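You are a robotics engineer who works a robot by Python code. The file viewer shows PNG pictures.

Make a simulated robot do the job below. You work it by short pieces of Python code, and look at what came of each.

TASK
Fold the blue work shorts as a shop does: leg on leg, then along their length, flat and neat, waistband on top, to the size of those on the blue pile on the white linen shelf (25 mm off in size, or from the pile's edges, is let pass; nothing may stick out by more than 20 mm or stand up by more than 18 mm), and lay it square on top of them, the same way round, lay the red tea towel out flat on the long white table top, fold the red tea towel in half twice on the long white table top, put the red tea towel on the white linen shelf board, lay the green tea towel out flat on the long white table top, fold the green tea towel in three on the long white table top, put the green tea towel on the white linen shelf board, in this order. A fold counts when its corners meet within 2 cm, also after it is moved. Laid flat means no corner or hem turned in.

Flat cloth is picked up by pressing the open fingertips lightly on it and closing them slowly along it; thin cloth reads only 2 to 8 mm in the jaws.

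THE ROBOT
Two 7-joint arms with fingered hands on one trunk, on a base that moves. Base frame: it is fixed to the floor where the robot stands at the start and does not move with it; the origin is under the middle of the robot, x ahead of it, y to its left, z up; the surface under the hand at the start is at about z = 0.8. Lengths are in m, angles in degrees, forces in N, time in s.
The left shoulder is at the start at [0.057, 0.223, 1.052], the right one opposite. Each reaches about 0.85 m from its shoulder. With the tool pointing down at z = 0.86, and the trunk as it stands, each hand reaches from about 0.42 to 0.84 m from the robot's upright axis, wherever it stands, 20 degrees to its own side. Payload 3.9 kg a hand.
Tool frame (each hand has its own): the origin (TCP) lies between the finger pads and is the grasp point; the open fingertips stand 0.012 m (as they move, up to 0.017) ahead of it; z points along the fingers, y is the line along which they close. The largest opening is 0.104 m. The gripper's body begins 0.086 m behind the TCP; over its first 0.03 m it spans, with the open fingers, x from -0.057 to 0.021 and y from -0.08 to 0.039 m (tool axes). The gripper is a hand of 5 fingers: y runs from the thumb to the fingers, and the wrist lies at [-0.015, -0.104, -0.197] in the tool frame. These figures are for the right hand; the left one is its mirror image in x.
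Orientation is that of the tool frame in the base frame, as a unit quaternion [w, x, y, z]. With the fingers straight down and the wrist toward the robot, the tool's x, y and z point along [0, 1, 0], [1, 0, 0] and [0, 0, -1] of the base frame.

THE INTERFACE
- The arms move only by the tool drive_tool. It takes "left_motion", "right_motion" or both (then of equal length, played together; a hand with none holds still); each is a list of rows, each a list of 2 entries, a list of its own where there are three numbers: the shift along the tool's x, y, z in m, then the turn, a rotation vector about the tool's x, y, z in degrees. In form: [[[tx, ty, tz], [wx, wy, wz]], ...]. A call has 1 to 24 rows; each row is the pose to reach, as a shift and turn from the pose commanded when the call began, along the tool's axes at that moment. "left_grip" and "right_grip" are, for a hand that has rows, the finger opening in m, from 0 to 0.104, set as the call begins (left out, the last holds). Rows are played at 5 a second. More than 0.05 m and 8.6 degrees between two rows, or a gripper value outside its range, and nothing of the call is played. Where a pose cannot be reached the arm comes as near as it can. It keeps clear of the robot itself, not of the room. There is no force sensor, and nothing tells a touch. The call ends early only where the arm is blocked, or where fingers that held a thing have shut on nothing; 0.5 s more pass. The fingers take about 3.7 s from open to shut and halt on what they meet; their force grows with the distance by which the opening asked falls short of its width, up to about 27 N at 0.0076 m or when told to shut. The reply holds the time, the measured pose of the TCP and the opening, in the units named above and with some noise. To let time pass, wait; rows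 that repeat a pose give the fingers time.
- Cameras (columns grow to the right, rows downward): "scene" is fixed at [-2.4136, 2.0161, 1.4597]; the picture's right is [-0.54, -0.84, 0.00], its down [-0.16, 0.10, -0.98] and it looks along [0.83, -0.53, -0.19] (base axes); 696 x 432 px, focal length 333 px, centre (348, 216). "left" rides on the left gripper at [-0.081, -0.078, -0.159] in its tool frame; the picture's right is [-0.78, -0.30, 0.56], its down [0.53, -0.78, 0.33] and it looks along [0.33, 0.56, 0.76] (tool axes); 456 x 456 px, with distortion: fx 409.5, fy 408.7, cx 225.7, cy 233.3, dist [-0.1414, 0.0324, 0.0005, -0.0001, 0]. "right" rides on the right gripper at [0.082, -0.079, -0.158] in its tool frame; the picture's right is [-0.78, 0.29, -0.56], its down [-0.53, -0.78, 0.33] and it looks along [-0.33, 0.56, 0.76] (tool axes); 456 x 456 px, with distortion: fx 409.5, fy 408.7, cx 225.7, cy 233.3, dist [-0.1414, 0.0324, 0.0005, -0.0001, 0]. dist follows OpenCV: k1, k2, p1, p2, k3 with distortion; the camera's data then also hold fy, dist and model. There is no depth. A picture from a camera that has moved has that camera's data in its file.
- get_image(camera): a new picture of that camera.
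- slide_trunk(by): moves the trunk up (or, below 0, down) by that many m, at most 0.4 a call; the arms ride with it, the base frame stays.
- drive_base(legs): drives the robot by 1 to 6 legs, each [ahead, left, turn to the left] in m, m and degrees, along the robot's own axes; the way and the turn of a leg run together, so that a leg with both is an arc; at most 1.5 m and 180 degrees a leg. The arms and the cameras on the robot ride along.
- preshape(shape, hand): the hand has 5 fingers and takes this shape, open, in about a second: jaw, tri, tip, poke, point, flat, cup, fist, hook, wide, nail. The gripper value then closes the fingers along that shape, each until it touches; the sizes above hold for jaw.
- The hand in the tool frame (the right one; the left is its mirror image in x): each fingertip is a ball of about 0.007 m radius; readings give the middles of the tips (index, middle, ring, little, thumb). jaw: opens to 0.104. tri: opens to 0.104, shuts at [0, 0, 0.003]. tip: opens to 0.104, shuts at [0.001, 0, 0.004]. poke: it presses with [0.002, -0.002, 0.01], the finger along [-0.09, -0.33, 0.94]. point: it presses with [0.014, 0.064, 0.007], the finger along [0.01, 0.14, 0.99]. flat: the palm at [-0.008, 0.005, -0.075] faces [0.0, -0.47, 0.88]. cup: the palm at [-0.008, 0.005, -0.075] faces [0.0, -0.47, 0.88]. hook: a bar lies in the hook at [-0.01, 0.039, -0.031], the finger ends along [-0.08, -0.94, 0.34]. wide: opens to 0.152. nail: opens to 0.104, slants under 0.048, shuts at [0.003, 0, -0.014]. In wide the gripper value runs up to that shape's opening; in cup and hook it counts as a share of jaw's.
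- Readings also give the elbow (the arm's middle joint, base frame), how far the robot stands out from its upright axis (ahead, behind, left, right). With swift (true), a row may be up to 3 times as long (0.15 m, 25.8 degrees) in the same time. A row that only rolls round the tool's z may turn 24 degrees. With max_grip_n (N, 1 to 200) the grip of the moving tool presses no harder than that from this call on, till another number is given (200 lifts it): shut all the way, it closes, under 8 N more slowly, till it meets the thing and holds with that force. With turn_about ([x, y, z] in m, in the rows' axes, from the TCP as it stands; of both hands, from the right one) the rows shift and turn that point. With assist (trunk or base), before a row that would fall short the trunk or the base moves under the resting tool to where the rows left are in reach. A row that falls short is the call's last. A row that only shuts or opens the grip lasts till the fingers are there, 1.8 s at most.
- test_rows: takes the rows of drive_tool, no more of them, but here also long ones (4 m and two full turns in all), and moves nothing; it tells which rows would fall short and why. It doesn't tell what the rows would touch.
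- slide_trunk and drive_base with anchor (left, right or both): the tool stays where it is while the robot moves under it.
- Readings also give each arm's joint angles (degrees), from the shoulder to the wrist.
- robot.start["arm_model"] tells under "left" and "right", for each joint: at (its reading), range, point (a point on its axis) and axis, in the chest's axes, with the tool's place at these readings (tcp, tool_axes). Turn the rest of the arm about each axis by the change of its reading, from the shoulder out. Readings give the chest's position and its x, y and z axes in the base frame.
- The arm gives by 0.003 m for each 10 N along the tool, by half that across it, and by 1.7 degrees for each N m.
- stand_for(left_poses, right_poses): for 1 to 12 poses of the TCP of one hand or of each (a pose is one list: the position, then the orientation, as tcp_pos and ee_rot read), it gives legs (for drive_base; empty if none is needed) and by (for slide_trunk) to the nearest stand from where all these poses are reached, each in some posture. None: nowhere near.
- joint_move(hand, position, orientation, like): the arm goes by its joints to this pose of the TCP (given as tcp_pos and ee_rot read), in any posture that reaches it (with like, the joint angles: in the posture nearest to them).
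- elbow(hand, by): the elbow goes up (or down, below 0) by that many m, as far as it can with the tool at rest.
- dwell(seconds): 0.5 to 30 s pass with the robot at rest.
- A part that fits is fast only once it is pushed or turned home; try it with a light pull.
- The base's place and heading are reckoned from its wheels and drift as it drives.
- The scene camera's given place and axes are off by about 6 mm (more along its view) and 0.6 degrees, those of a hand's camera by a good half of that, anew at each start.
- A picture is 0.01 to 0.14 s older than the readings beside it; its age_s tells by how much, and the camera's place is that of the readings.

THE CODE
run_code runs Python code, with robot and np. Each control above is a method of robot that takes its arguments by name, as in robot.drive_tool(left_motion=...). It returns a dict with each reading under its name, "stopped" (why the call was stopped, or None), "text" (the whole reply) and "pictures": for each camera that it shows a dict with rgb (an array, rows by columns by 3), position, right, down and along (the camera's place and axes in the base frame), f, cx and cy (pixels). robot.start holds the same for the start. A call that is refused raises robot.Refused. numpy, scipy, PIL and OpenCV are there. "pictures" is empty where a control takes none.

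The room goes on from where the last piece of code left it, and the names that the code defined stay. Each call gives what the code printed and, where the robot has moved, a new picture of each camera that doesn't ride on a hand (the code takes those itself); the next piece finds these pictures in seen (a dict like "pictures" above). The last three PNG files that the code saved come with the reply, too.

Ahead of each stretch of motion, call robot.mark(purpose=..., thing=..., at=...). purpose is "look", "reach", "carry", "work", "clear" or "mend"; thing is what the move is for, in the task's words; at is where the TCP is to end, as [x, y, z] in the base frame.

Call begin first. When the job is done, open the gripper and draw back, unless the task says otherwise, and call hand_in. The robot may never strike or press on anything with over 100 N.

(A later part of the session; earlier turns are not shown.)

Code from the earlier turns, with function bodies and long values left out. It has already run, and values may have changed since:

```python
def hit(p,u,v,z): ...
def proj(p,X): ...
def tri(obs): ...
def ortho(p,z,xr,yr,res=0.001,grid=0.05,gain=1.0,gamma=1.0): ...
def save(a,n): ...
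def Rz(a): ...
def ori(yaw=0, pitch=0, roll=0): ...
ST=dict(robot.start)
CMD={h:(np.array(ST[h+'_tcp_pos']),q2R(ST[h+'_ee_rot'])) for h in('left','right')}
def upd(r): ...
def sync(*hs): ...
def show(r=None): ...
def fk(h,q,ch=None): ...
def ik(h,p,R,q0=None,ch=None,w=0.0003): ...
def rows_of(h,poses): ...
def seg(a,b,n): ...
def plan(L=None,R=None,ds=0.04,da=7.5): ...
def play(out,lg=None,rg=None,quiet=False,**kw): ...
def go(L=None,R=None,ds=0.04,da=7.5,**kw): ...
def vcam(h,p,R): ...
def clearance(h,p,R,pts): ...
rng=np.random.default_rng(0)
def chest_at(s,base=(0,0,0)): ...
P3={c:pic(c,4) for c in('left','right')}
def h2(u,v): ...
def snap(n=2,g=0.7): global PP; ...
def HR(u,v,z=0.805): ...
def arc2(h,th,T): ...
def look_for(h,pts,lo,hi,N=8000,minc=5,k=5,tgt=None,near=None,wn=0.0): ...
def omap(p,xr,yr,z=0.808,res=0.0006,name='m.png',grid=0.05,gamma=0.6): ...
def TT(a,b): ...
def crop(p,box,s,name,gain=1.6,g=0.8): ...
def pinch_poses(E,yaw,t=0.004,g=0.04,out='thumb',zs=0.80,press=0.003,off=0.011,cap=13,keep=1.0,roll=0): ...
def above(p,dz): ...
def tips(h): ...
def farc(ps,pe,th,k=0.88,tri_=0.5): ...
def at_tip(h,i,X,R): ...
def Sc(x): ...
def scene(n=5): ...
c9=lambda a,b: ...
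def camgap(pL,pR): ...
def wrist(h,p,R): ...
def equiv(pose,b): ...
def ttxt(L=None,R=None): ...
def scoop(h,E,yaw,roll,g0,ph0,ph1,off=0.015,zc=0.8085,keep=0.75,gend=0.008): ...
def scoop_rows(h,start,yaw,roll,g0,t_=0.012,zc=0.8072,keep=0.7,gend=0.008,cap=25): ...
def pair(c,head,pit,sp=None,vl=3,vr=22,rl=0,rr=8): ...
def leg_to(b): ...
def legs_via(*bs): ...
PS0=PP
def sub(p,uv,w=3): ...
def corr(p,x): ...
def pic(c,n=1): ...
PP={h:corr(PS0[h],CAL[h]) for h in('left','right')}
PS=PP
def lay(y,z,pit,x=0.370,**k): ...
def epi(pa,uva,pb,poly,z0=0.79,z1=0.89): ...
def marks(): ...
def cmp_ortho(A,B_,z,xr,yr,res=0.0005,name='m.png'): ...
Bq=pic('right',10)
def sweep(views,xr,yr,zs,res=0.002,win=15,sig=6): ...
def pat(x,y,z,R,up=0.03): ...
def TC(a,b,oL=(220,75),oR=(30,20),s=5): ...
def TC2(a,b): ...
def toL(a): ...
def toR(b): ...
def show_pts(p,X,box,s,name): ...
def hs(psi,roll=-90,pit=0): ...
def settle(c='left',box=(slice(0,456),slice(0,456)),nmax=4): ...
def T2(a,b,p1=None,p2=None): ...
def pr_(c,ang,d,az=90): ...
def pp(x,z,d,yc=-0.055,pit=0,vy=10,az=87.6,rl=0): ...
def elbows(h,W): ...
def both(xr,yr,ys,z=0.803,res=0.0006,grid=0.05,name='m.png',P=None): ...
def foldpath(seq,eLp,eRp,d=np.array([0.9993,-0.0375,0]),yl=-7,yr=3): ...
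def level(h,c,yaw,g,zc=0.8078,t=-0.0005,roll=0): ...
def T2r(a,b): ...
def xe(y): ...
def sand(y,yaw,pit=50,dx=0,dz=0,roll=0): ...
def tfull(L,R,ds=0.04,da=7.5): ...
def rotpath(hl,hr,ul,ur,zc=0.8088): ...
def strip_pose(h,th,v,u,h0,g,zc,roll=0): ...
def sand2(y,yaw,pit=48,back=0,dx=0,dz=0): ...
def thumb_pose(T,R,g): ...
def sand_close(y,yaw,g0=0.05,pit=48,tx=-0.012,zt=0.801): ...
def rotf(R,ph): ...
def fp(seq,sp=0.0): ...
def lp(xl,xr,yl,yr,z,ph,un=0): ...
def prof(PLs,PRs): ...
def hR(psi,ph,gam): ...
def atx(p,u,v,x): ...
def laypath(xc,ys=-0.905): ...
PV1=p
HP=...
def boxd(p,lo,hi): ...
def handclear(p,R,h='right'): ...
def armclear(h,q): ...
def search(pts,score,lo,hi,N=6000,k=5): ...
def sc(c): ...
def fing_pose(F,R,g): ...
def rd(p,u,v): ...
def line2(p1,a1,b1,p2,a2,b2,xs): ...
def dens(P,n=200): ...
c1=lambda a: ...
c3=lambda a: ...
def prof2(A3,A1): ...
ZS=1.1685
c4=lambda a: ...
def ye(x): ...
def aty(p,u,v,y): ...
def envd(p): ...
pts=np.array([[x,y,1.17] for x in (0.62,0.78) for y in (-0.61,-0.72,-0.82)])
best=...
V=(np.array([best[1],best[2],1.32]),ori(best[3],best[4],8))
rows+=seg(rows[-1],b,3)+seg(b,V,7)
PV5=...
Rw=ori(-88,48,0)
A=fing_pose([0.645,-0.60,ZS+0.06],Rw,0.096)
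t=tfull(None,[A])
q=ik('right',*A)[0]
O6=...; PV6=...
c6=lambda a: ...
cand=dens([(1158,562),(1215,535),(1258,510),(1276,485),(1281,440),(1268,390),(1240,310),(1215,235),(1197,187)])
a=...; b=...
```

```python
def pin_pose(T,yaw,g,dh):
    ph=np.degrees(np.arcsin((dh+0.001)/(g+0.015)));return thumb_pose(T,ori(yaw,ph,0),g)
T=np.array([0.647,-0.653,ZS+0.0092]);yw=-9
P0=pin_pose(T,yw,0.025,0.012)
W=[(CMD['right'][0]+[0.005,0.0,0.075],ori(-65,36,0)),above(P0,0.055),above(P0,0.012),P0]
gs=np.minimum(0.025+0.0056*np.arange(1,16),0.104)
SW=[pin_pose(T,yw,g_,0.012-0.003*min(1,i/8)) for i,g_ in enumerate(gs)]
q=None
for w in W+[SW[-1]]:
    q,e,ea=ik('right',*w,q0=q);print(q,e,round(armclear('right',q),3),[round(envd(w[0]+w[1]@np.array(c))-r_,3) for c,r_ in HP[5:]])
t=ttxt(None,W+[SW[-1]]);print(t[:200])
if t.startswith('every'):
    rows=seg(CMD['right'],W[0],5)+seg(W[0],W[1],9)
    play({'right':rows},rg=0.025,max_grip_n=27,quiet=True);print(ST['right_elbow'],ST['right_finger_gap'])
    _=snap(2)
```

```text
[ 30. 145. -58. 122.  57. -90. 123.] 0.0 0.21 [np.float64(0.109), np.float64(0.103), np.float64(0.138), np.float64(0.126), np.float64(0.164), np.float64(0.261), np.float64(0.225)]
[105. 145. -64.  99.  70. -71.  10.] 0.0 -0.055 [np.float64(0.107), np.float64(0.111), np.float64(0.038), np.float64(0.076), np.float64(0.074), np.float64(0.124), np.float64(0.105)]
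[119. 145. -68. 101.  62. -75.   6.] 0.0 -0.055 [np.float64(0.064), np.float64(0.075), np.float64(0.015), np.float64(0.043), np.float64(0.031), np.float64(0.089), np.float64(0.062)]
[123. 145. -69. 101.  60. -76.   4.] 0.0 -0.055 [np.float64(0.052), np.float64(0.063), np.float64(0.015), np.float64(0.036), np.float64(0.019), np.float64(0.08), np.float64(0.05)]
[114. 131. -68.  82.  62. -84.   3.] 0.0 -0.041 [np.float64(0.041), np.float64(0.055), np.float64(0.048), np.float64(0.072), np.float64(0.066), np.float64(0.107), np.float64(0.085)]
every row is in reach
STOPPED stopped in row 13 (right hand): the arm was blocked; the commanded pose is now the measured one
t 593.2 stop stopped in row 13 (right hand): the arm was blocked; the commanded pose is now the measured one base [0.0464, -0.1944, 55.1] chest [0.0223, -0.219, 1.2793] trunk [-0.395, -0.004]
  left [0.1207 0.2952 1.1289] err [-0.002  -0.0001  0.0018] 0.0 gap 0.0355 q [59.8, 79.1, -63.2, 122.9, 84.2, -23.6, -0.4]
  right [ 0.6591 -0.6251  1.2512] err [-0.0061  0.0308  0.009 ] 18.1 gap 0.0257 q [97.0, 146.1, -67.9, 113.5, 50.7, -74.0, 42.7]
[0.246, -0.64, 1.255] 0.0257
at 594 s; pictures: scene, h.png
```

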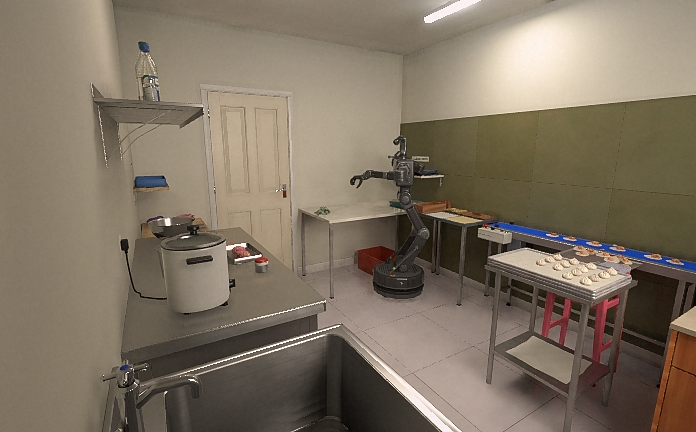

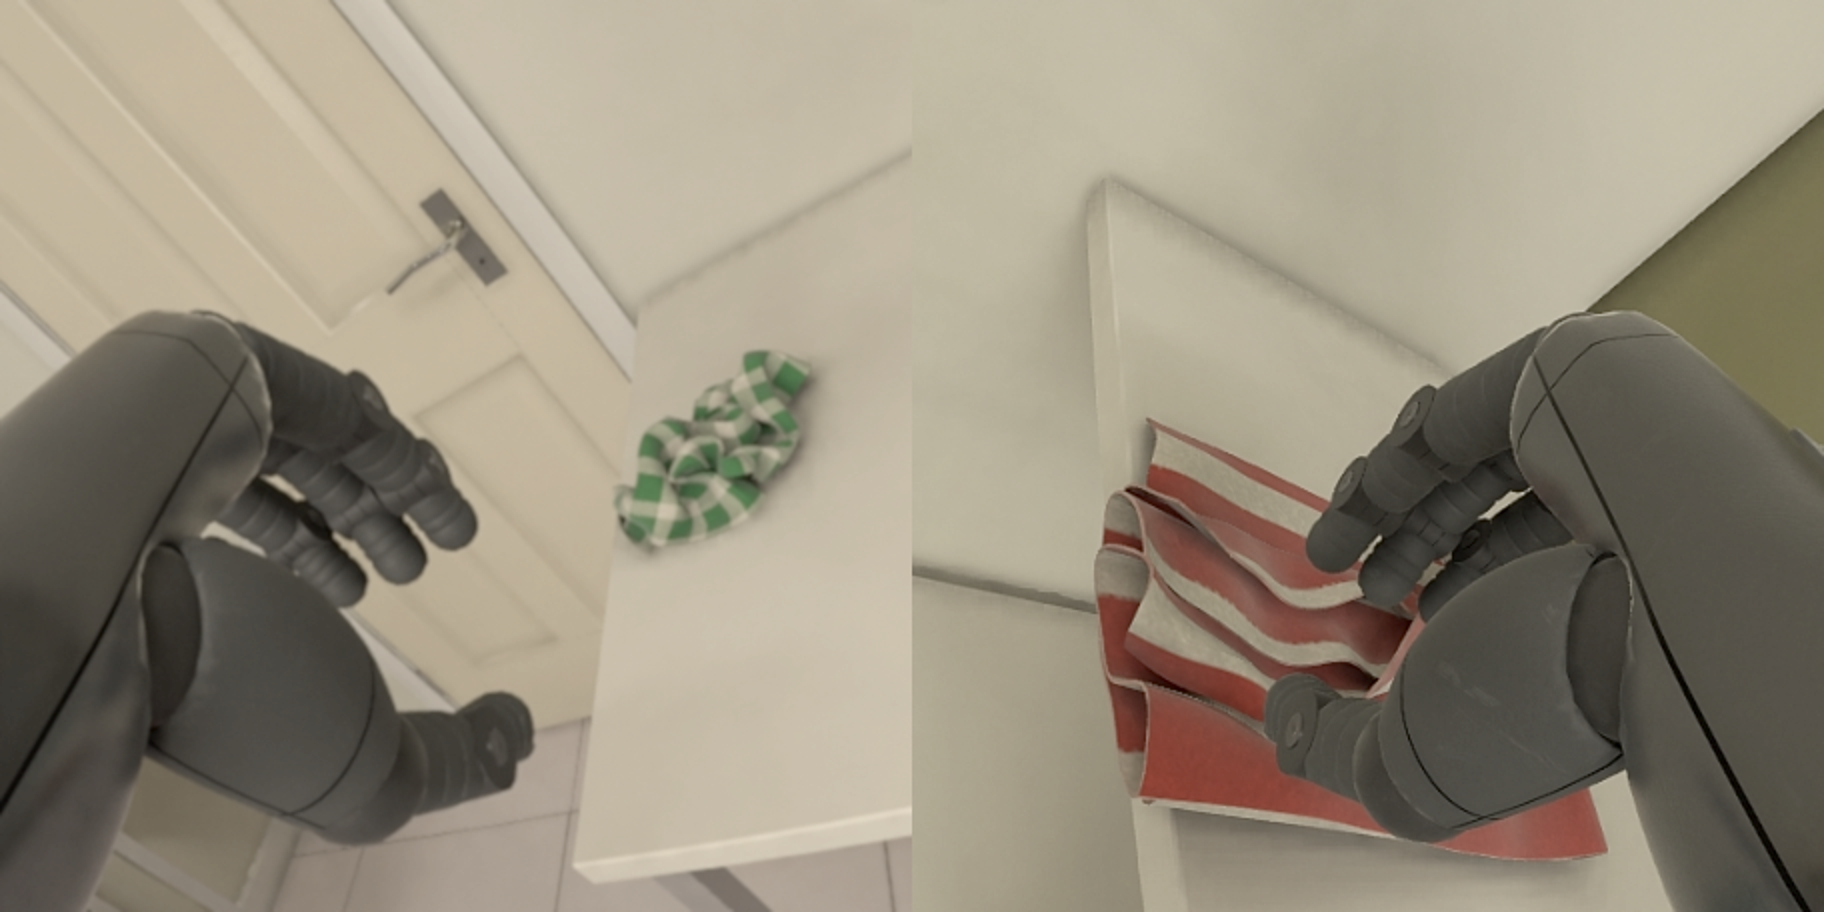

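```python
robot.mark(purpose='mend',thing='red tea towel',at=[0.66,-0.53,1.25])
b=ST['robot x, y, heading']
r=robot.drive_base(legs=[leg_to((b[0],b[1]+0.10,b[2]))]);upd(r);sync('left','right');show();print(ST['right_elbow'])
s=scene(8);crop(s,(395,150,455,195),18,'s.png',gain=1.5)
```

```text
t 595.5 stop None base [0.0423, -0.0968, 55.1] chest [0.0246, -0.1225, 1.2793] trunk [-0.394, -0.003]
  left [0.1217 0.3916 1.1291] err [0. 0. 0.] 0.0 gap 0.0355 q [59.6, 79.5, -63.2, 123.1, 84.6, -23.3, -0.7]
  right [ 0.6596 -0.5291  1.2511] err [0. 0. 0.] 0.0 gap 0.0257 q [97.0, 146.4, -67.8, 113.9, 50.5, -73.9, 42.7]
[0.244, -0.542, 1.255]
at 595 s; pictures: scene, s.png
```

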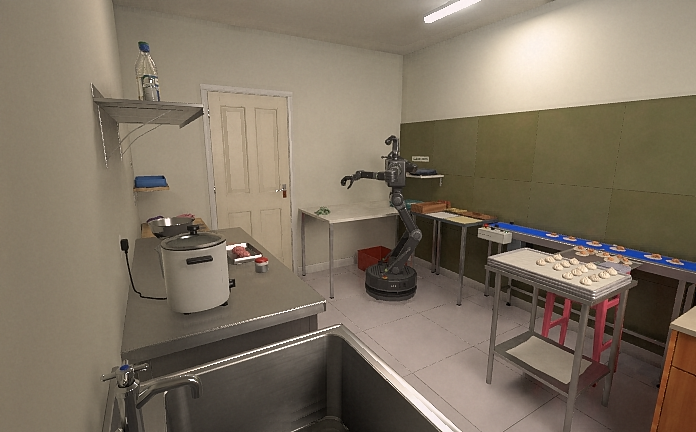

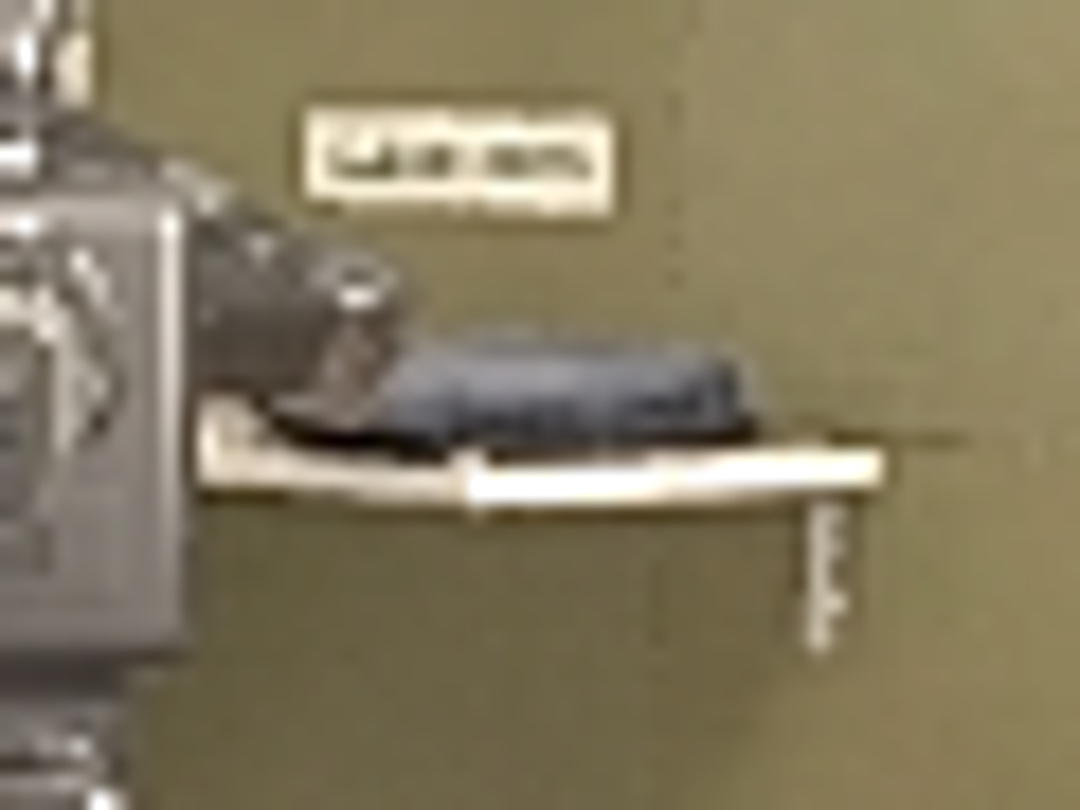

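```python
def armclear2(h,q,ch=None):
    J=fk(h,q,ch)[2];pts_=[J[3]+(J[5]-J[3])*t for t in np.linspace(0,1,5)]+[J[1]+(J[3]-J[1])*t for t in (0.5,0.75)]
    return min(envd(x) for x in pts_)-0.06
def chk(h,W,ch=None,q=None,pr=True):
    worst=9
    for w in W:
        q,e,ea=ik(h,*w,q0=q,ch=ch);a=armclear2(h,q,ch);worst=min(worst,a)
        if pr: print(w[0].round(3),q,e,'elbow',fk(h,q,ch)[2][3].round(3),'arm',round(a,3),'hand',round(handclear(*w,h),3))
    return worst,q
b0=ST['robot x, y, heading'];b1=(0.045,-0.11,25)
pts=np.array([[x,y,1.225] for x in (0.22,0.39,0.56) for y in (-0.64,-0.78,-0.92)])
best=[]
for i in range(5000):
    x=rng.uniform([0.2,-0.62,1.36,-130,-5,-20],[0.6,-0.4,1.52,-50,30,25]);R=ori(*x[3:]);c=clearance('right',x[:3],R,pts[:,:][[0,1,3,4,6]])
    if c>10: best.append((c+0.3*clearance('right',x[:3],R,pts),x))
best.sort(key=lambda t:-t[0])
for c,x in best[:12]:
    pose=(x[:3],ori(*x[3:]));e_=equiv(pose,b1);q,e,ea=ik('right',*e_)
    print(round(c),x.round(2).tolist(),q,e,vcam('right',*pose)['position'].round(2))
```

```text
35 [0.38, -0.46, 1.52, -62.75, 2.26, -19.54] [  29.  145.    7.   98.  104. -113.   65.] 0.0472 [ 0.46 -0.32  1.64]
34 [0.36, -0.48, 1.51, -64.14, 0.37, -17.36] [  33.  145.    3.   98.  104. -113.   64.] 0.0473 [ 0.44 -0.35  1.64]
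33 [0.3, -0.46, 1.43, -57.75, 11.75, -19.37] [  47.  145.    3.  126.  106. -113.   74.] 0.043 [ 0.36 -0.3   1.53]
31 [0.27, -0.41, 1.49, -60.61, 20.57, -6.89] [  52.  145.   19.  125.  109. -113.   79.] 0.0534 [ 0.29 -0.25  1.6 ]
31 [0.27, -0.42, 1.38, -59.6, 22.17, -17.13] [  46.  145.   12.  142.  115. -113.   94.] 0.0472 [ 0.32 -0.25  1.47]
29 [0.58, -0.41, 1.49, -106.56, 21.76, -10.57] [ -10.  145.   15.   75.   93. -113.  104.] 0.0662 [ 0.72 -0.32  1.59]
29 [0.28, -0.43, 1.43, -56.56, 20.52, -13.97] [  53.  145.   12.  134.  109. -113.   80.] 0.0442 [ 0.31 -0.26  1.53]
29 [0.33, -0.42, 1.48, -62.51, 5.74, -18.49] [  37.  145.    9.  113.  111. -113.   76.] 0.0546 [ 0.4  -0.28  1.6 ]
25 [0.59, -0.4, 1.51, -112.58, 23.46, -7.34] [ -12.  145.   18.   72.   90. -113.  107.] 0.0752 [ 0.73 -0.32  1.61]
24 [0.3, -0.44, 1.51, -64.67, 9.65, -8.72] [  46.  145.    9.  113.  107. -113.   75.] 0.0538 [ 0.35 -0.31  1.64]
22 [0.27, -0.44, 1.46, -67.7, 14.65, 1.65] [  58.  145.   10.  126.  110. -113.   87.] 0.0479 [ 0.29 -0.3   1.6 ]
20 [0.26, -0.43, 1.45, -63.45, 13.02, -11.0] [  54.  145.    8.  128.  112. -113.   82.] 0.0585 [ 0.32 -0.29  1.57]
at 595 s; pictures: none, as the robot has not moved
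```

```python
cand=[]
for i in range(9000):
    x=rng.uniform([0.2,-0.66,1.30,-120,5,-25],[0.62,-0.42,1.46,-40,45,30]);R=ori(*x[3:])
    c=clearance('right',x[:3],R,pts[[0,1,3,4]])
    if c>8 and handclear(x[:3],R)>0.04:
        cp=vcam('right',x[:3],R)['position'];d=cp-np.array([0.33,-0.72,1.22])
        cand.append((d[2]/np.linalg.norm(d)-0.6*np.linalg.norm(d)+0.002*min(0,clearance('right',x[:3],R,pts)),x))
cand.sort(key=lambda t:-t[0]);print(len(cand));n=0
for s_,x in cand[:250]:
    x=np.r_[x[:3].round(3),x[3:].round(0)];pose=(x[:3],ori(*x[3:]))
    for b1 in [(0.045,-0.11,25),(0.04,-0.11,5)]:
        ch=chest_at(0.213,b1);q,e,ea=ik('right',*pose,ch=ch)
        if e<0.001 and ea<0.4 and abs(q[5])<110 and q[1]<140:
            print(round(s_,3),b1[2],x.tolist(),q,round(armclear2('right',q,ch),3),vcam('right',*pose)['position'].round(2),round(clearance('right',*pose,pts)));n+=1;break
    if n>9:break
```

```text
586
at 595 s; pictures: none, as the robot has not moved
```

```python
n=0
for s_,x in cand[::2]:
    x=np.r_[x[:3].round(3),x[3:].round(0)];pose=(x[:3],ori(*x[3:]))
    for b1 in [(0.045,-0.11,25),(0.04,-0.11,0)]:
        ch=chest_at(0.213,b1);q,e,ea=ik('right',*pose,q0=[120,70,-70,100,40,-90,60],ch=ch)
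        if e<0.001 and ea<0.4 and abs(q[5])<112 and q[1]<142:
            print(round(s_,3),b1[2],x.tolist(),q,round(armclear2('right',q,ch),3),vcam('right',*pose)['position'].round(2),round(clearance('right',*pose,pts)));n+=1;break
    if n>14:break
```

```text
0.48 0 [0.252, -0.607, 1.4, -40.0, 11.0, -13.0] [  46.  122.    3.  119.   91. -104.   47.] 0.219 [ 0.25 -0.45  1.52] 0
0.437 0 [0.214, -0.548, 1.431, -53.0, 12.0, 0.0] [  48.  134.    9.  120.  106. -103.   65.] 0.253 [ 0.21 -0.41  1.57] 0
0.429 0 [0.26, -0.587, 1.413, -57.0, 6.0, -11.0] [  30.  134.    9.  112.   99. -105.   63.] 0.249 [ 0.3  -0.45  1.54] -37
0.423 0 [0.214, -0.536, 1.457, -69.0, 10.0, 13.0] [  46.  140.   10.  116.  110. -103.   81.] 0.269 [ 0.22 -0.42  1.61] -21
0.391 0 [0.261, -0.586, 1.451, -51.0, 14.0, -12.0] [  31.  132.   15.  112.   93. -106.   57.] 0.245 [ 0.28 -0.43  1.56] -47
0.37 0 [0.247, -0.559, 1.43, -51.0, 16.0, -12.0] [  35.  136.   13.  120.   98. -103.   63.] 0.257 [ 0.26 -0.4   1.54] -25
0.358 0 [0.229, -0.549, 1.394, -64.0, 12.0, 0.0] [  42.  135.    7.  126.  102. -104.   80.] 0.255 [ 0.25 -0.41  1.53] -40
0.34 0 [0.204, -0.565, 1.454, -71.0, 16.0, 14.0] [  51.  136.    8.  120.  101. -105.   80.] 0.259 [ 0.2  -0.43  1.6 ] -68
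0.316 0 [0.292, -0.594, 1.393, -55.0, 14.0, -22.0] [  20.  138.    8.  118.   90. -101.   66.] 0.255 [ 0.34 -0.43  1.49] -67
0.305 0 [0.249, -0.546, 1.403, -68.0, 17.0, 2.0] [  37.  138.   10.  127.   99. -102.   87.] 0.262 [ 0.27 -0.4   1.53] -59
0.283 0 [0.205, -0.529, 1.389, -78.0, 21.0, 26.0] [  62.  131.    6.  142.   99. -105.  103.] 0.244 [ 0.18 -0.39  1.53] -39
0.249 0 [0.313, -0.548, 1.334, -67.0, 6.0, -20.0] [   6.  141.   13.  117.  102. -103.   85.] 0.251 [ 0.4  -0.41  1.45] -52
0.222 0 [0.258, -0.528, 1.423, -47.0, 32.0, -14.0] [ 36. 138.  17. 135.  90. -99.  75.] 0.263 [ 0.25 -0.35  1.49] -39
0.215 0 [0.218, -0.563, 1.421, -75.0, 26.0, 15.0] [  52.  133.    7.  134.   91. -105.   91.] 0.25 [ 0.22 -0.41  1.54] -102
0.211 0 [0.288, -0.597, 1.35, -68.0, 8.0, -22.0] [  13.  137.    7.  116.   94. -106.   78.] 0.248 [ 0.38 -0.46  1.45] -118
at 595 s; pictures: none, as the robot has not moved
```

```python
b1=(0.04,-0.11,0)
VP=(np.array([0.255,-0.60,1.40]),ori(-42,12,-12))
E1=equiv(VP,b1);print(E1[0])
W=[(np.array([0.67,-0.42,1.32]),ori(-12,22,0)),E1]
path=plan(None,W,0.04,7.5)['right']
w_,q=chk('right',path[::2]+[path[-1]])
t=tfull(None,W);print(t,w_)
if t.startswith('every') and w_>0.0:
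    robot.mark(purpose='look',thing='blue work shorts',at=VP[0].tolist())
    go(None,W,ds=0.035,da=6);print(ST['right_elbow'])
```

```text
[ 0.56718578 -0.20081882  1.4       ]
[ 0.662 -0.502  1.268] [ 96. 144. -64. 115.  54. -76.  42.] 0.0 elbow [ 0.255 -0.545  1.261] arm 0.034 hand 0.128
[ 0.667 -0.447  1.303] [ 93. 139. -57. 115.  62. -80.  41.] 0.0 elbow [ 0.282 -0.542  1.277] arm 0.042 hand 0.185
[ 0.655 -0.389  1.331] [ 88. 134. -48. 118.  68. -86.  41.] 0.0 elbow [ 0.308 -0.536  1.3  ] arm 0.058 hand 0.241
[ 0.626 -0.326  1.354] [ 80. 129. -35. 122.  75. -94.  43.] 0.0 elbow [ 0.335 -0.525  1.329] arm 0.085 hand 0.299
[ 0.597 -0.263  1.377] [ 65. 125. -18. 122.  83. -99.  47.] 0.0 elbow [ 0.363 -0.503  1.374] arm 0.131 hand 0.335
[ 0.567 -0.201  1.4  ] [ 46. 129.  -1. 120.  93. -97.  50.] 0.0 elbow [ 0.362 -0.474  1.437] arm 0.198 hand 0.364
[ 0.567 -0.201  1.4  ] [ 46. 129.  -1. 120.  94. -97.  50.] 0.0 elbow [ 0.362 -0.474  1.437] arm 0.198 hand 0.364
every row is in reach 0.03361529572592768
t 598.5 stop None base [0.0423, -0.0971, 55.1] chest [0.0252, -0.1223, 1.2793] trunk [-0.394, -0.003]
  left [0.1223 0.3917 1.1288] err [ 0.0006  0.0001 -0.0003] 0.2 gap 0.0355 q [59.6, 79.4, -63.2, 123.1, 84.5, -23.3, -0.7]
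  right [ 0.5681 -0.2     1.4019] err [0.0009 0.0008 0.0019] 0.1 gap 0.0257 q [45.6, 129.2, -0.5, 120.1, 93.8, -96.8, 50.0]
[0.364, -0.471, 1.439]
at 598 s; pictures: scene
```

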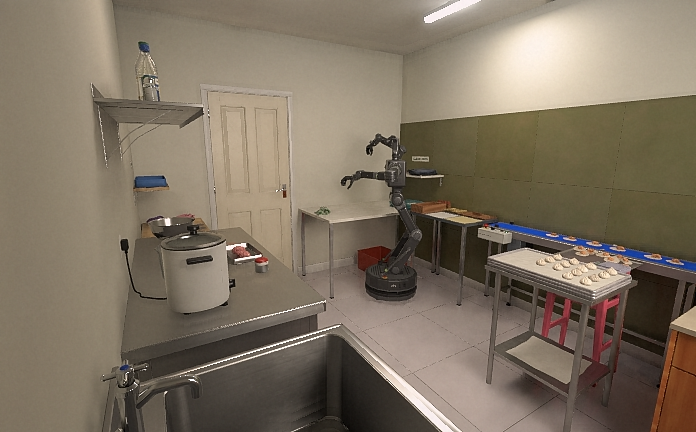

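```python
r=robot.drive_base(legs=[leg_to(b1)]);upd(r);sync('left','right');show();print(ST['right_elbow'])
_=snap(4);PB1=PP['right']
omap(PB1,(0.15,0.62),(-1.0,-0.56),z=1.225,res=0.0005,grid=0.05,gamma=0.45)
```

```text
t 601.4 stop None base [0.0402, -0.1098, 0.1] chest [0.0092, -0.1083, 1.2793] trunk [-0.394, -0.003]
  left [0.4859 0.107  1.1287] err [0. 0. 0.] 0.0 gap 0.0355 q [59.6, 79.4, -63.2, 123.1, 84.5, -23.4, -0.7]
  right [ 0.2566 -0.5976  1.4022] err [0. 0. 0.] 0.0 gap 0.0257 q [45.8, 129.2, -0.5, 120.1, 93.8, -96.9, 50.0]
[-0.082, -0.586, 1.439]
at 601 s; pictures: scene, h.png, m.png
```

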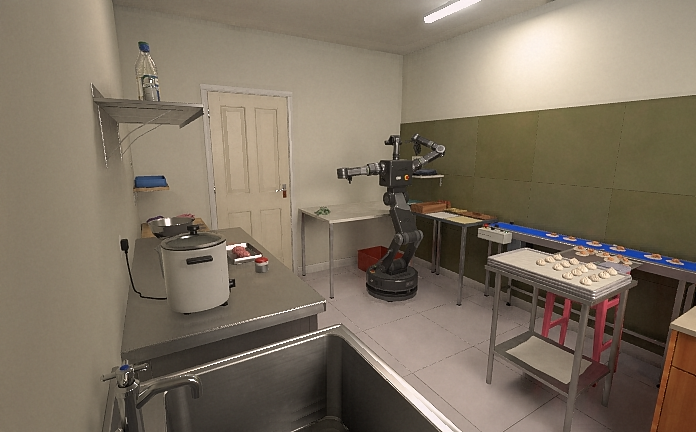

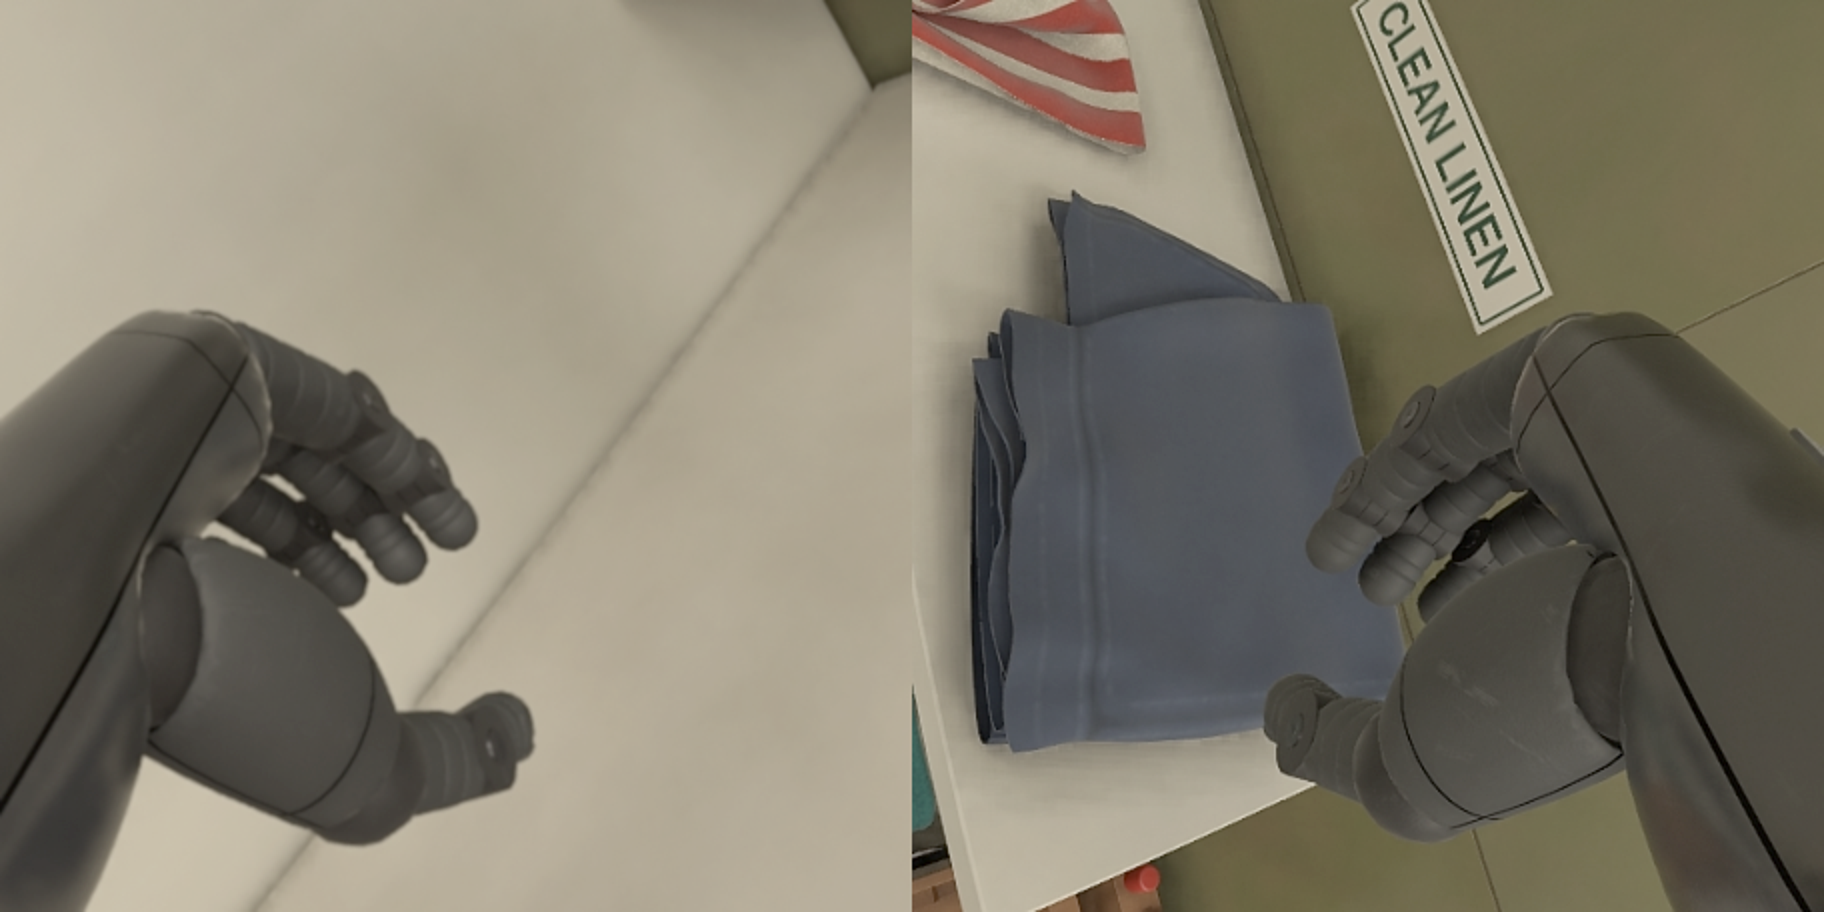

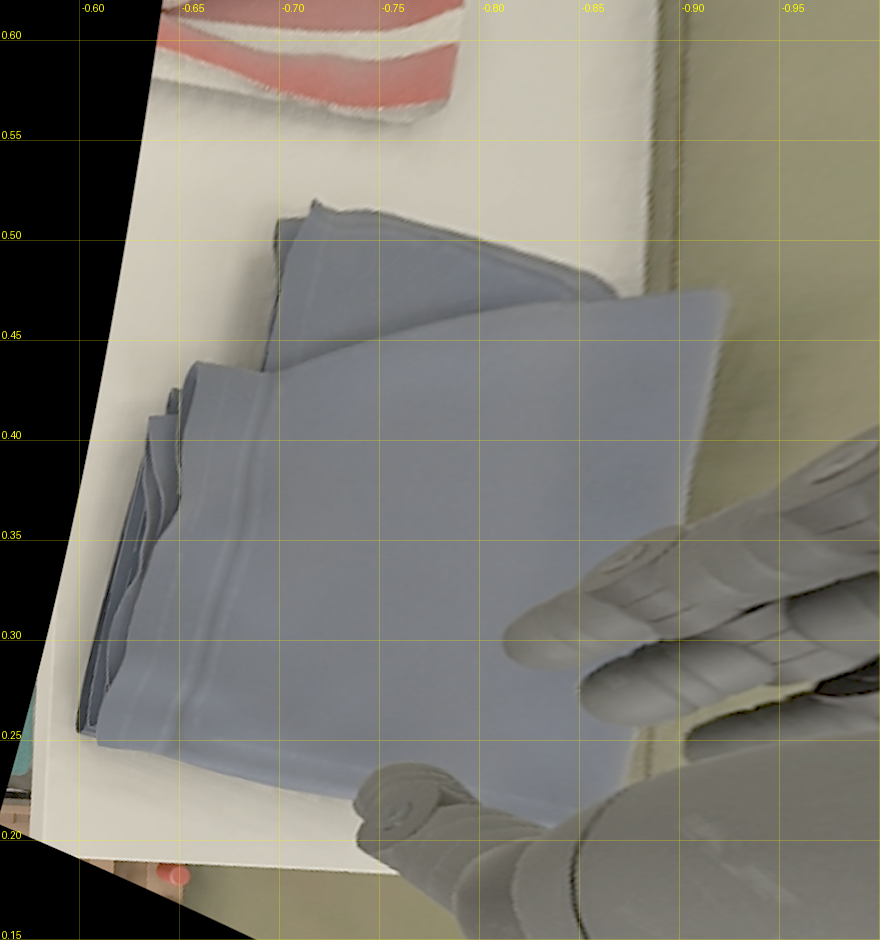

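```python
L_=[]
for k,v in list(globals().items()):
    if isinstance(v,dict) and 'rgb' in v and 'position' in v:
        if v['position'][1]<-0.3 and v['position'][2]>1.2: L_.append((k,np.round(v['position'],2),np.round(v['along'],2)))
    elif isinstance(v,dict) and any(isinstance(x,dict) and 'rgb' in x for x in v.values()):
        for kk,x in v.items():
            if isinstance(x,dict) and 'rgb' in x and x['position'][1]<-0.3 and x['position'][2]>1.2: L_.append((k+'.'+str(kk),np.round(x['position'],2),np.round(x['along'],2)))
for l in L_: print(l)
crop(PB1,(0,80,270,400),5,'c.png',gain=2.2,g=0.8)
```

```text
('p', array([ 0.72, -0.39,  1.24]), array([-0.31, -0.95, -0.1 ]))
('P2.right', array([ 0.39, -0.37,  1.67]), array([-0.03, -0.81, -0.58]))
('P3.right', array([ 0.39, -0.37,  1.58]), array([-0.03, -0.82, -0.58]))
('PP.right', array([ 0.25, -0.45,  1.52]), array([ 0.18, -0.82, -0.54]))
('P_', array([ 0.83, -0.42,  1.22]), array([-0.01, -1.  , -0.1 ]))
('PS0.left', array([ 0.34, -0.5 ,  1.57]), array([ 0.35, -0.7 , -0.63]))
('PS0.right', array([ 0.24, -0.48,  1.57]), array([-0.04, -0.75, -0.66]))
('PS.left', array([ 0.34, -0.5 ,  1.57]), array([ 0.34, -0.7 , -0.63]))
('PS.right', array([ 0.23, -0.49,  1.57]), array([-0.05, -0.75, -0.66]))
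('C2', array([ 0.39, -0.37,  1.67]), array([-0.03, -0.81, -0.58]))
('C3', array([ 0.38, -0.37,  1.58]), array([-0.03, -0.82, -0.57]))
('PV1', array([ 0.83, -0.46,  1.48]), array([-0.19, -0.76, -0.63]))
('Bq', array([ 0.12, -0.52,  1.61]), array([ 0.25, -0.66, -0.71]))
('Pm.right', array([ 0.46, -0.32,  1.25]), array([ 0.26,  0.03, -0.97]))
('_.right', array([ 0.25, -0.45,  1.52]), array([ 0.18, -0.82, -0.54]))
('PV2', array([ 0.91, -0.39,  1.25]), array([-0.01, -1.  ,  0.05]))
('PV3', array([ 0.83, -0.42,  1.22]), array([-0.01, -1.  , -0.1 ]))
('PV4', array([ 0.92, -0.4 ,  1.24]), array([-0.08, -1.  , -0.04]))
('PV5', array([ 0.71, -0.46,  1.48]), array([-0.23, -0.63, -0.74]))
('PV6', array([ 0.72, -0.39,  1.24]), array([-0.31, -0.95, -0.1 ]))
('PB1', array([ 0.25, -0.45,  1.52]), array([ 0.18, -0.82, -0.54]))
at 601 s; pictures: c.png
```

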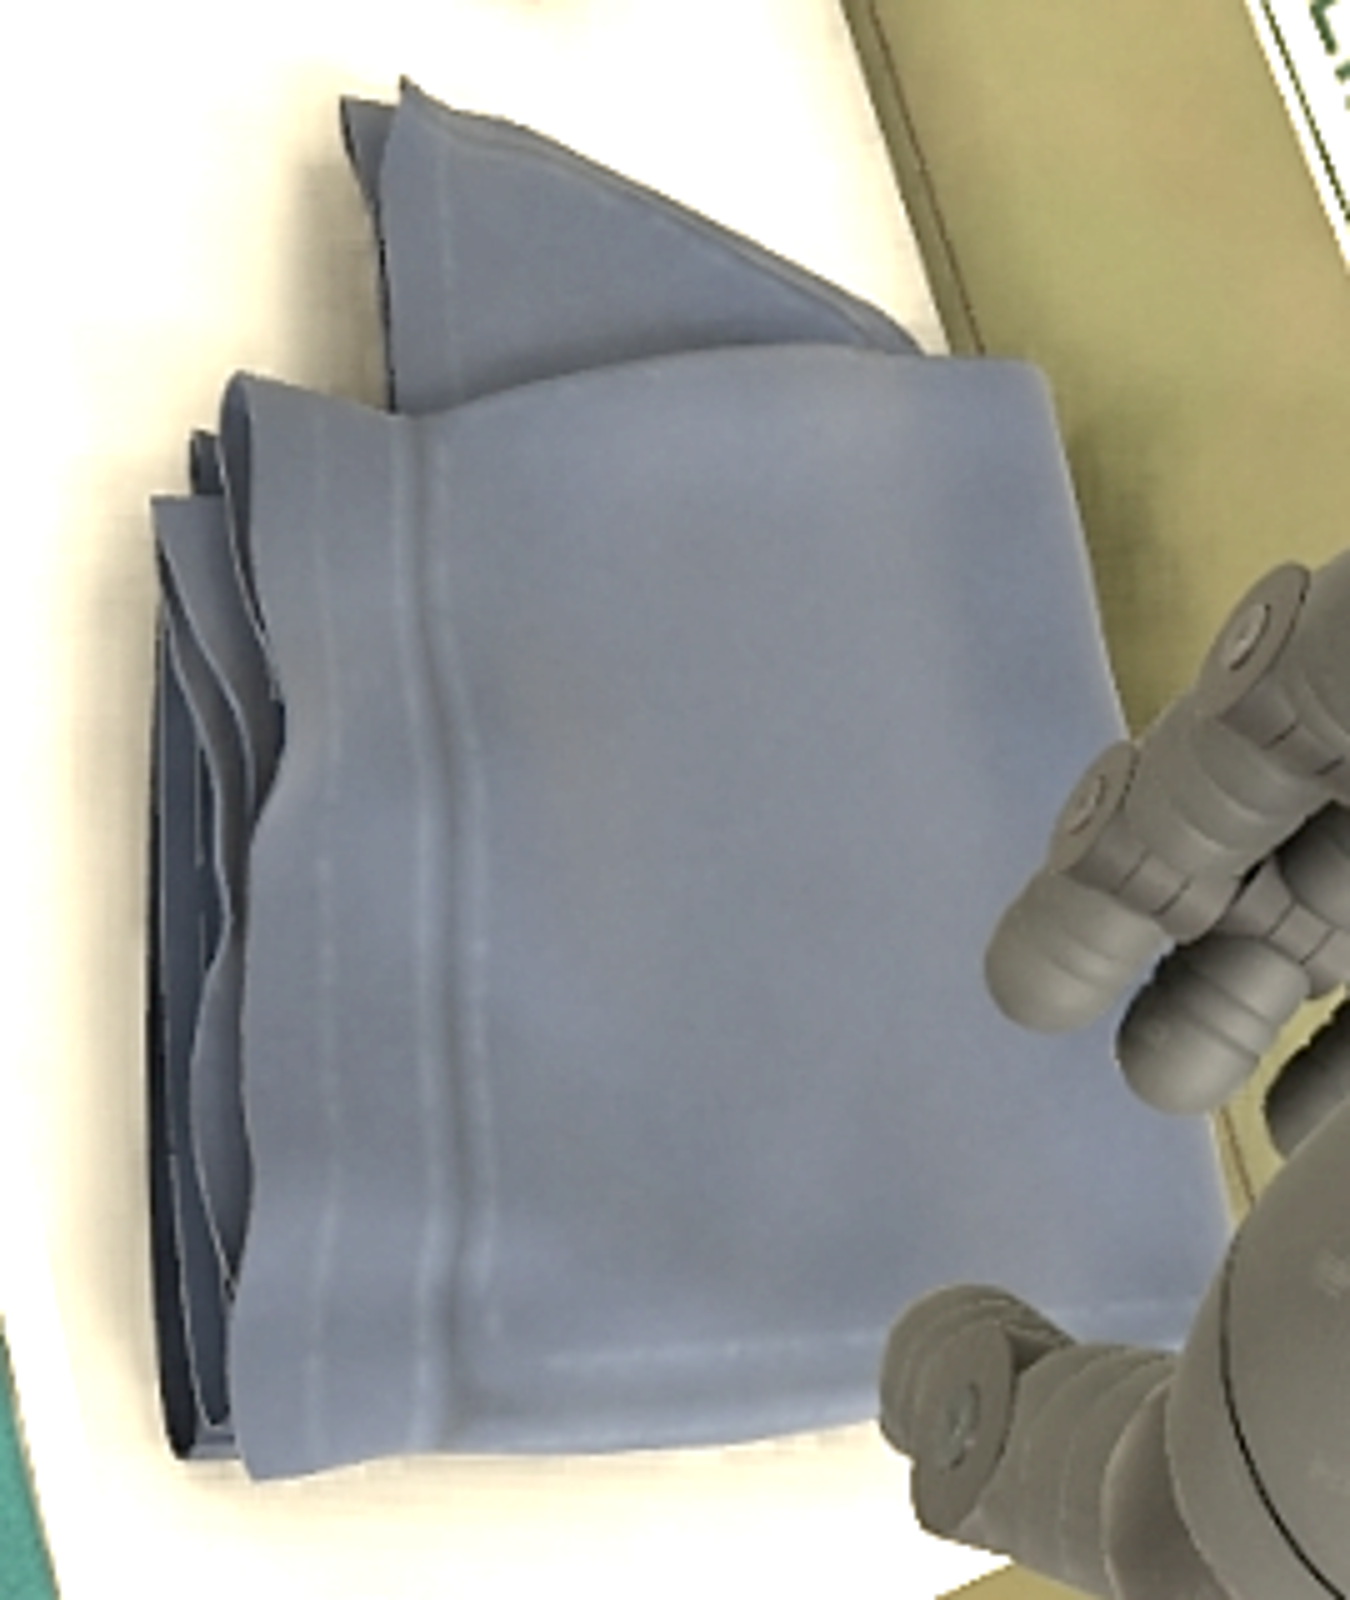

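```python
xr,yr=(0.17,0.6),(-0.98,-0.58)
ims=[ortho(p_,z,xr,yr,0.0007,0.05,gamma=0.45) for p_,z in ((P3['right'],1.205),(PS['left'],1.222),(PS['right'],1.222),(PS0['left'],1.222),(Bq,1.222),(PB1,1.228))]
save(np.concatenate([np.concatenate(ims[:3],1),np.concatenate(ims[3:],1)],0),'m.png')
```

```text
at 601 s; pictures: m.png
```

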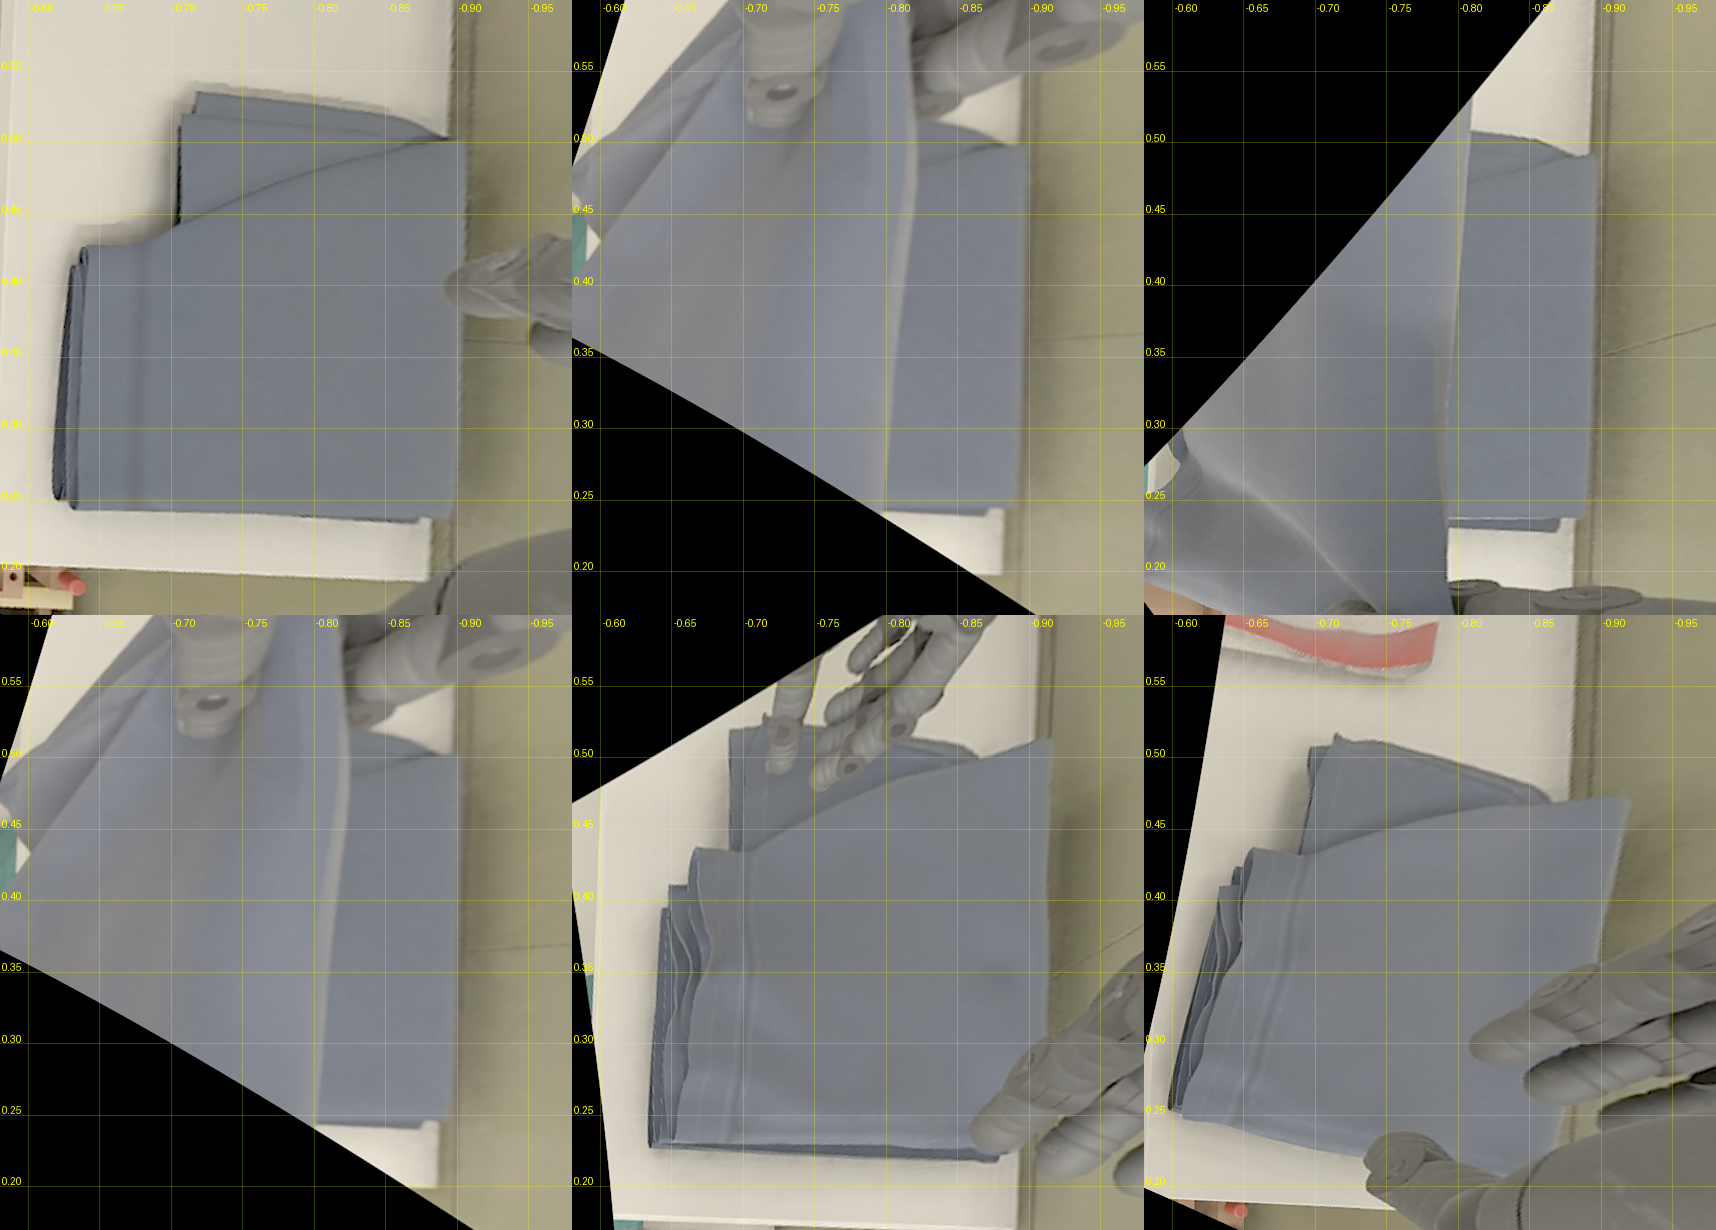

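```python
def envd(p):
    return min(boxd(p,(0.17,-1.1,1.14),(1.0,ye(p[0]),ZS)),boxd(p,(0.19,-1.0,1.16),(0.55,-0.60,1.24)),0.975+0.04*(p[1]+0.8)-p[0],p[1]+0.965+0.04*(p[0]-0.6))
pts2=np.array([[0.25,-0.61,1.2],[0.43,-0.64,1.2],[0.52,-0.71,1.21],[0.47,-0.90,1.23],[0.25,-0.61,1.24]])
cand=[]
for i in range(7000):
    x=rng.uniform([0.3,-0.56,1.27,-125,15,-25],[0.55,-0.42,1.40,-50,55,25]);R=ori(*x[3:])
    c=clearance('right',x[:3],R,pts2)
    if c>6 and handclear(x[:3],R)>0.05:
        cp=vcam('right',x[:3],R)['position'];cand.append((-np.linalg.norm(cp-[0.52,-0.40,1.36]),x))
cand.sort(key=lambda t:-t[0]);print(len(cand));n=0;opts=[]
for s_,x in cand[:80]:
    x=np.r_[x[:3].round(3),x[3:].round(0)];pose=(x[:3],ori(*x[3:]))
    q,e,ea=ik('right',*pose)
    if e<0.001 and ea<0.4 and abs(q[5])<112 and q[1]<143:
        print(round(s_,3),x.tolist(),q,round(armclear2('right',q),3),vcam('right',*pose)['position'].round(2));n+=1;opts.append(pose)
    if n>6:break
```

```text
130
at 601 s; pictures: none, as the robot has not moved
```

```python
b2=(0.05,-0.15,20);ch=chest_at(0.213,b2)
b0=ST['robot x, y, heading']
def ride(pose,b0,b1):
    R=Rz(b1[2]-b0[2]);return (R@(pose[0]-np.array([b0[0],b0[1],0]))+np.array([b1[0],b1[1],0]),R@pose[1])
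S=ride(CMD['right'],b0,b2);print(S[0])
T=np.array([0.647,-0.648,ZS+0.0092])
gs=np.minimum(0.025+0.0056*np.arange(1,16),0.104)
def sweep(T,y0,y1):
    return pin_pose(T,y0,0.025,0.012),[pin_pose(T,y0+(y1-y0)*min(1,(i+1)/10),g_,0.012-0.003*min(1,i/8)) for i,g_ in enumerate(gs)]
P0,SW=sweep(T,-28,-16)
W=seg(S,above(P0,0.06),8)+[P0]+SW[4::5]
chk('right',W,ch=ch)
```

```text
[ 0.4195155  -0.53501441  1.4022    ]
[ 0.45  -0.55   1.383] [ 44. 126.  -5. 119.  88. -93.  51.] 0.0 elbow [ 0.112 -0.65   1.426] arm 0.102 hand 0.134
[ 0.48  -0.565  1.363] [ 45. 123. -10. 118.  83. -89.  52.] 0.0 elbow [ 0.123 -0.657  1.413] arm 0.093 hand 0.111
[ 0.511 -0.581  1.344] [ 45. 120. -15. 116.  78. -85.  53.] 0.0 elbow [ 0.137 -0.662  1.402] arm 0.082 hand 0.087
[ 0.541 -0.596  1.325] [ 44. 117. -20. 113.  73. -80.  53.] 0.0 elbow [ 0.153 -0.666  1.391] arm 0.07 hand 0.064
[ 0.572 -0.611  1.305] [ 43. 114. -23. 109.  69. -76.  54.] 0.0 elbow [ 0.168 -0.668  1.38 ] arm 0.059 hand 0.043
[ 0.602 -0.626  1.286] [ 41. 110. -25. 105.  65. -71.  54.] 0.0 elbow [ 0.188 -0.67   1.366] arm 0.045 hand 0.036
[ 0.633 -0.641  1.267] [ 39. 106. -26.  99.  61. -68.  53.] 0.0 elbow [ 0.206 -0.67   1.351] arm 0.032 hand 0.051
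[ 0.663 -0.657  1.247] [ 37. 101. -25.  93.  57. -65.  52.] 0.0 elbow [ 0.226 -0.669  1.33 ] arm 0.017 hand 0.053
[ 0.663 -0.657  1.187] [ 37. 103. -37.  96.  54. -55.  62.] 0.0 elbow [ 0.22  -0.67   1.335] arm 0.021 hand -0.004
[ 0.678 -0.661  1.186] [ 42.  93. -29.  83.  64. -65.  37.] 0.0 elbow [ 0.253 -0.664  1.293] arm -0.009 hand -0.001
[ 0.693 -0.661  1.186] [ 50.  84. -27.  74.  64. -71.  21.] 0.0 elbow [ 0.287 -0.649  1.262] arm -0.038 hand -0.0
[ 0.704 -0.664  1.186] [ 56.  79. -27.  69.  60. -75.  17.] 0.0 elbow [ 0.308 -0.636  1.252] arm -0.048 hand 0.0
at 601 s; pictures: none, as the robot has not moved
```

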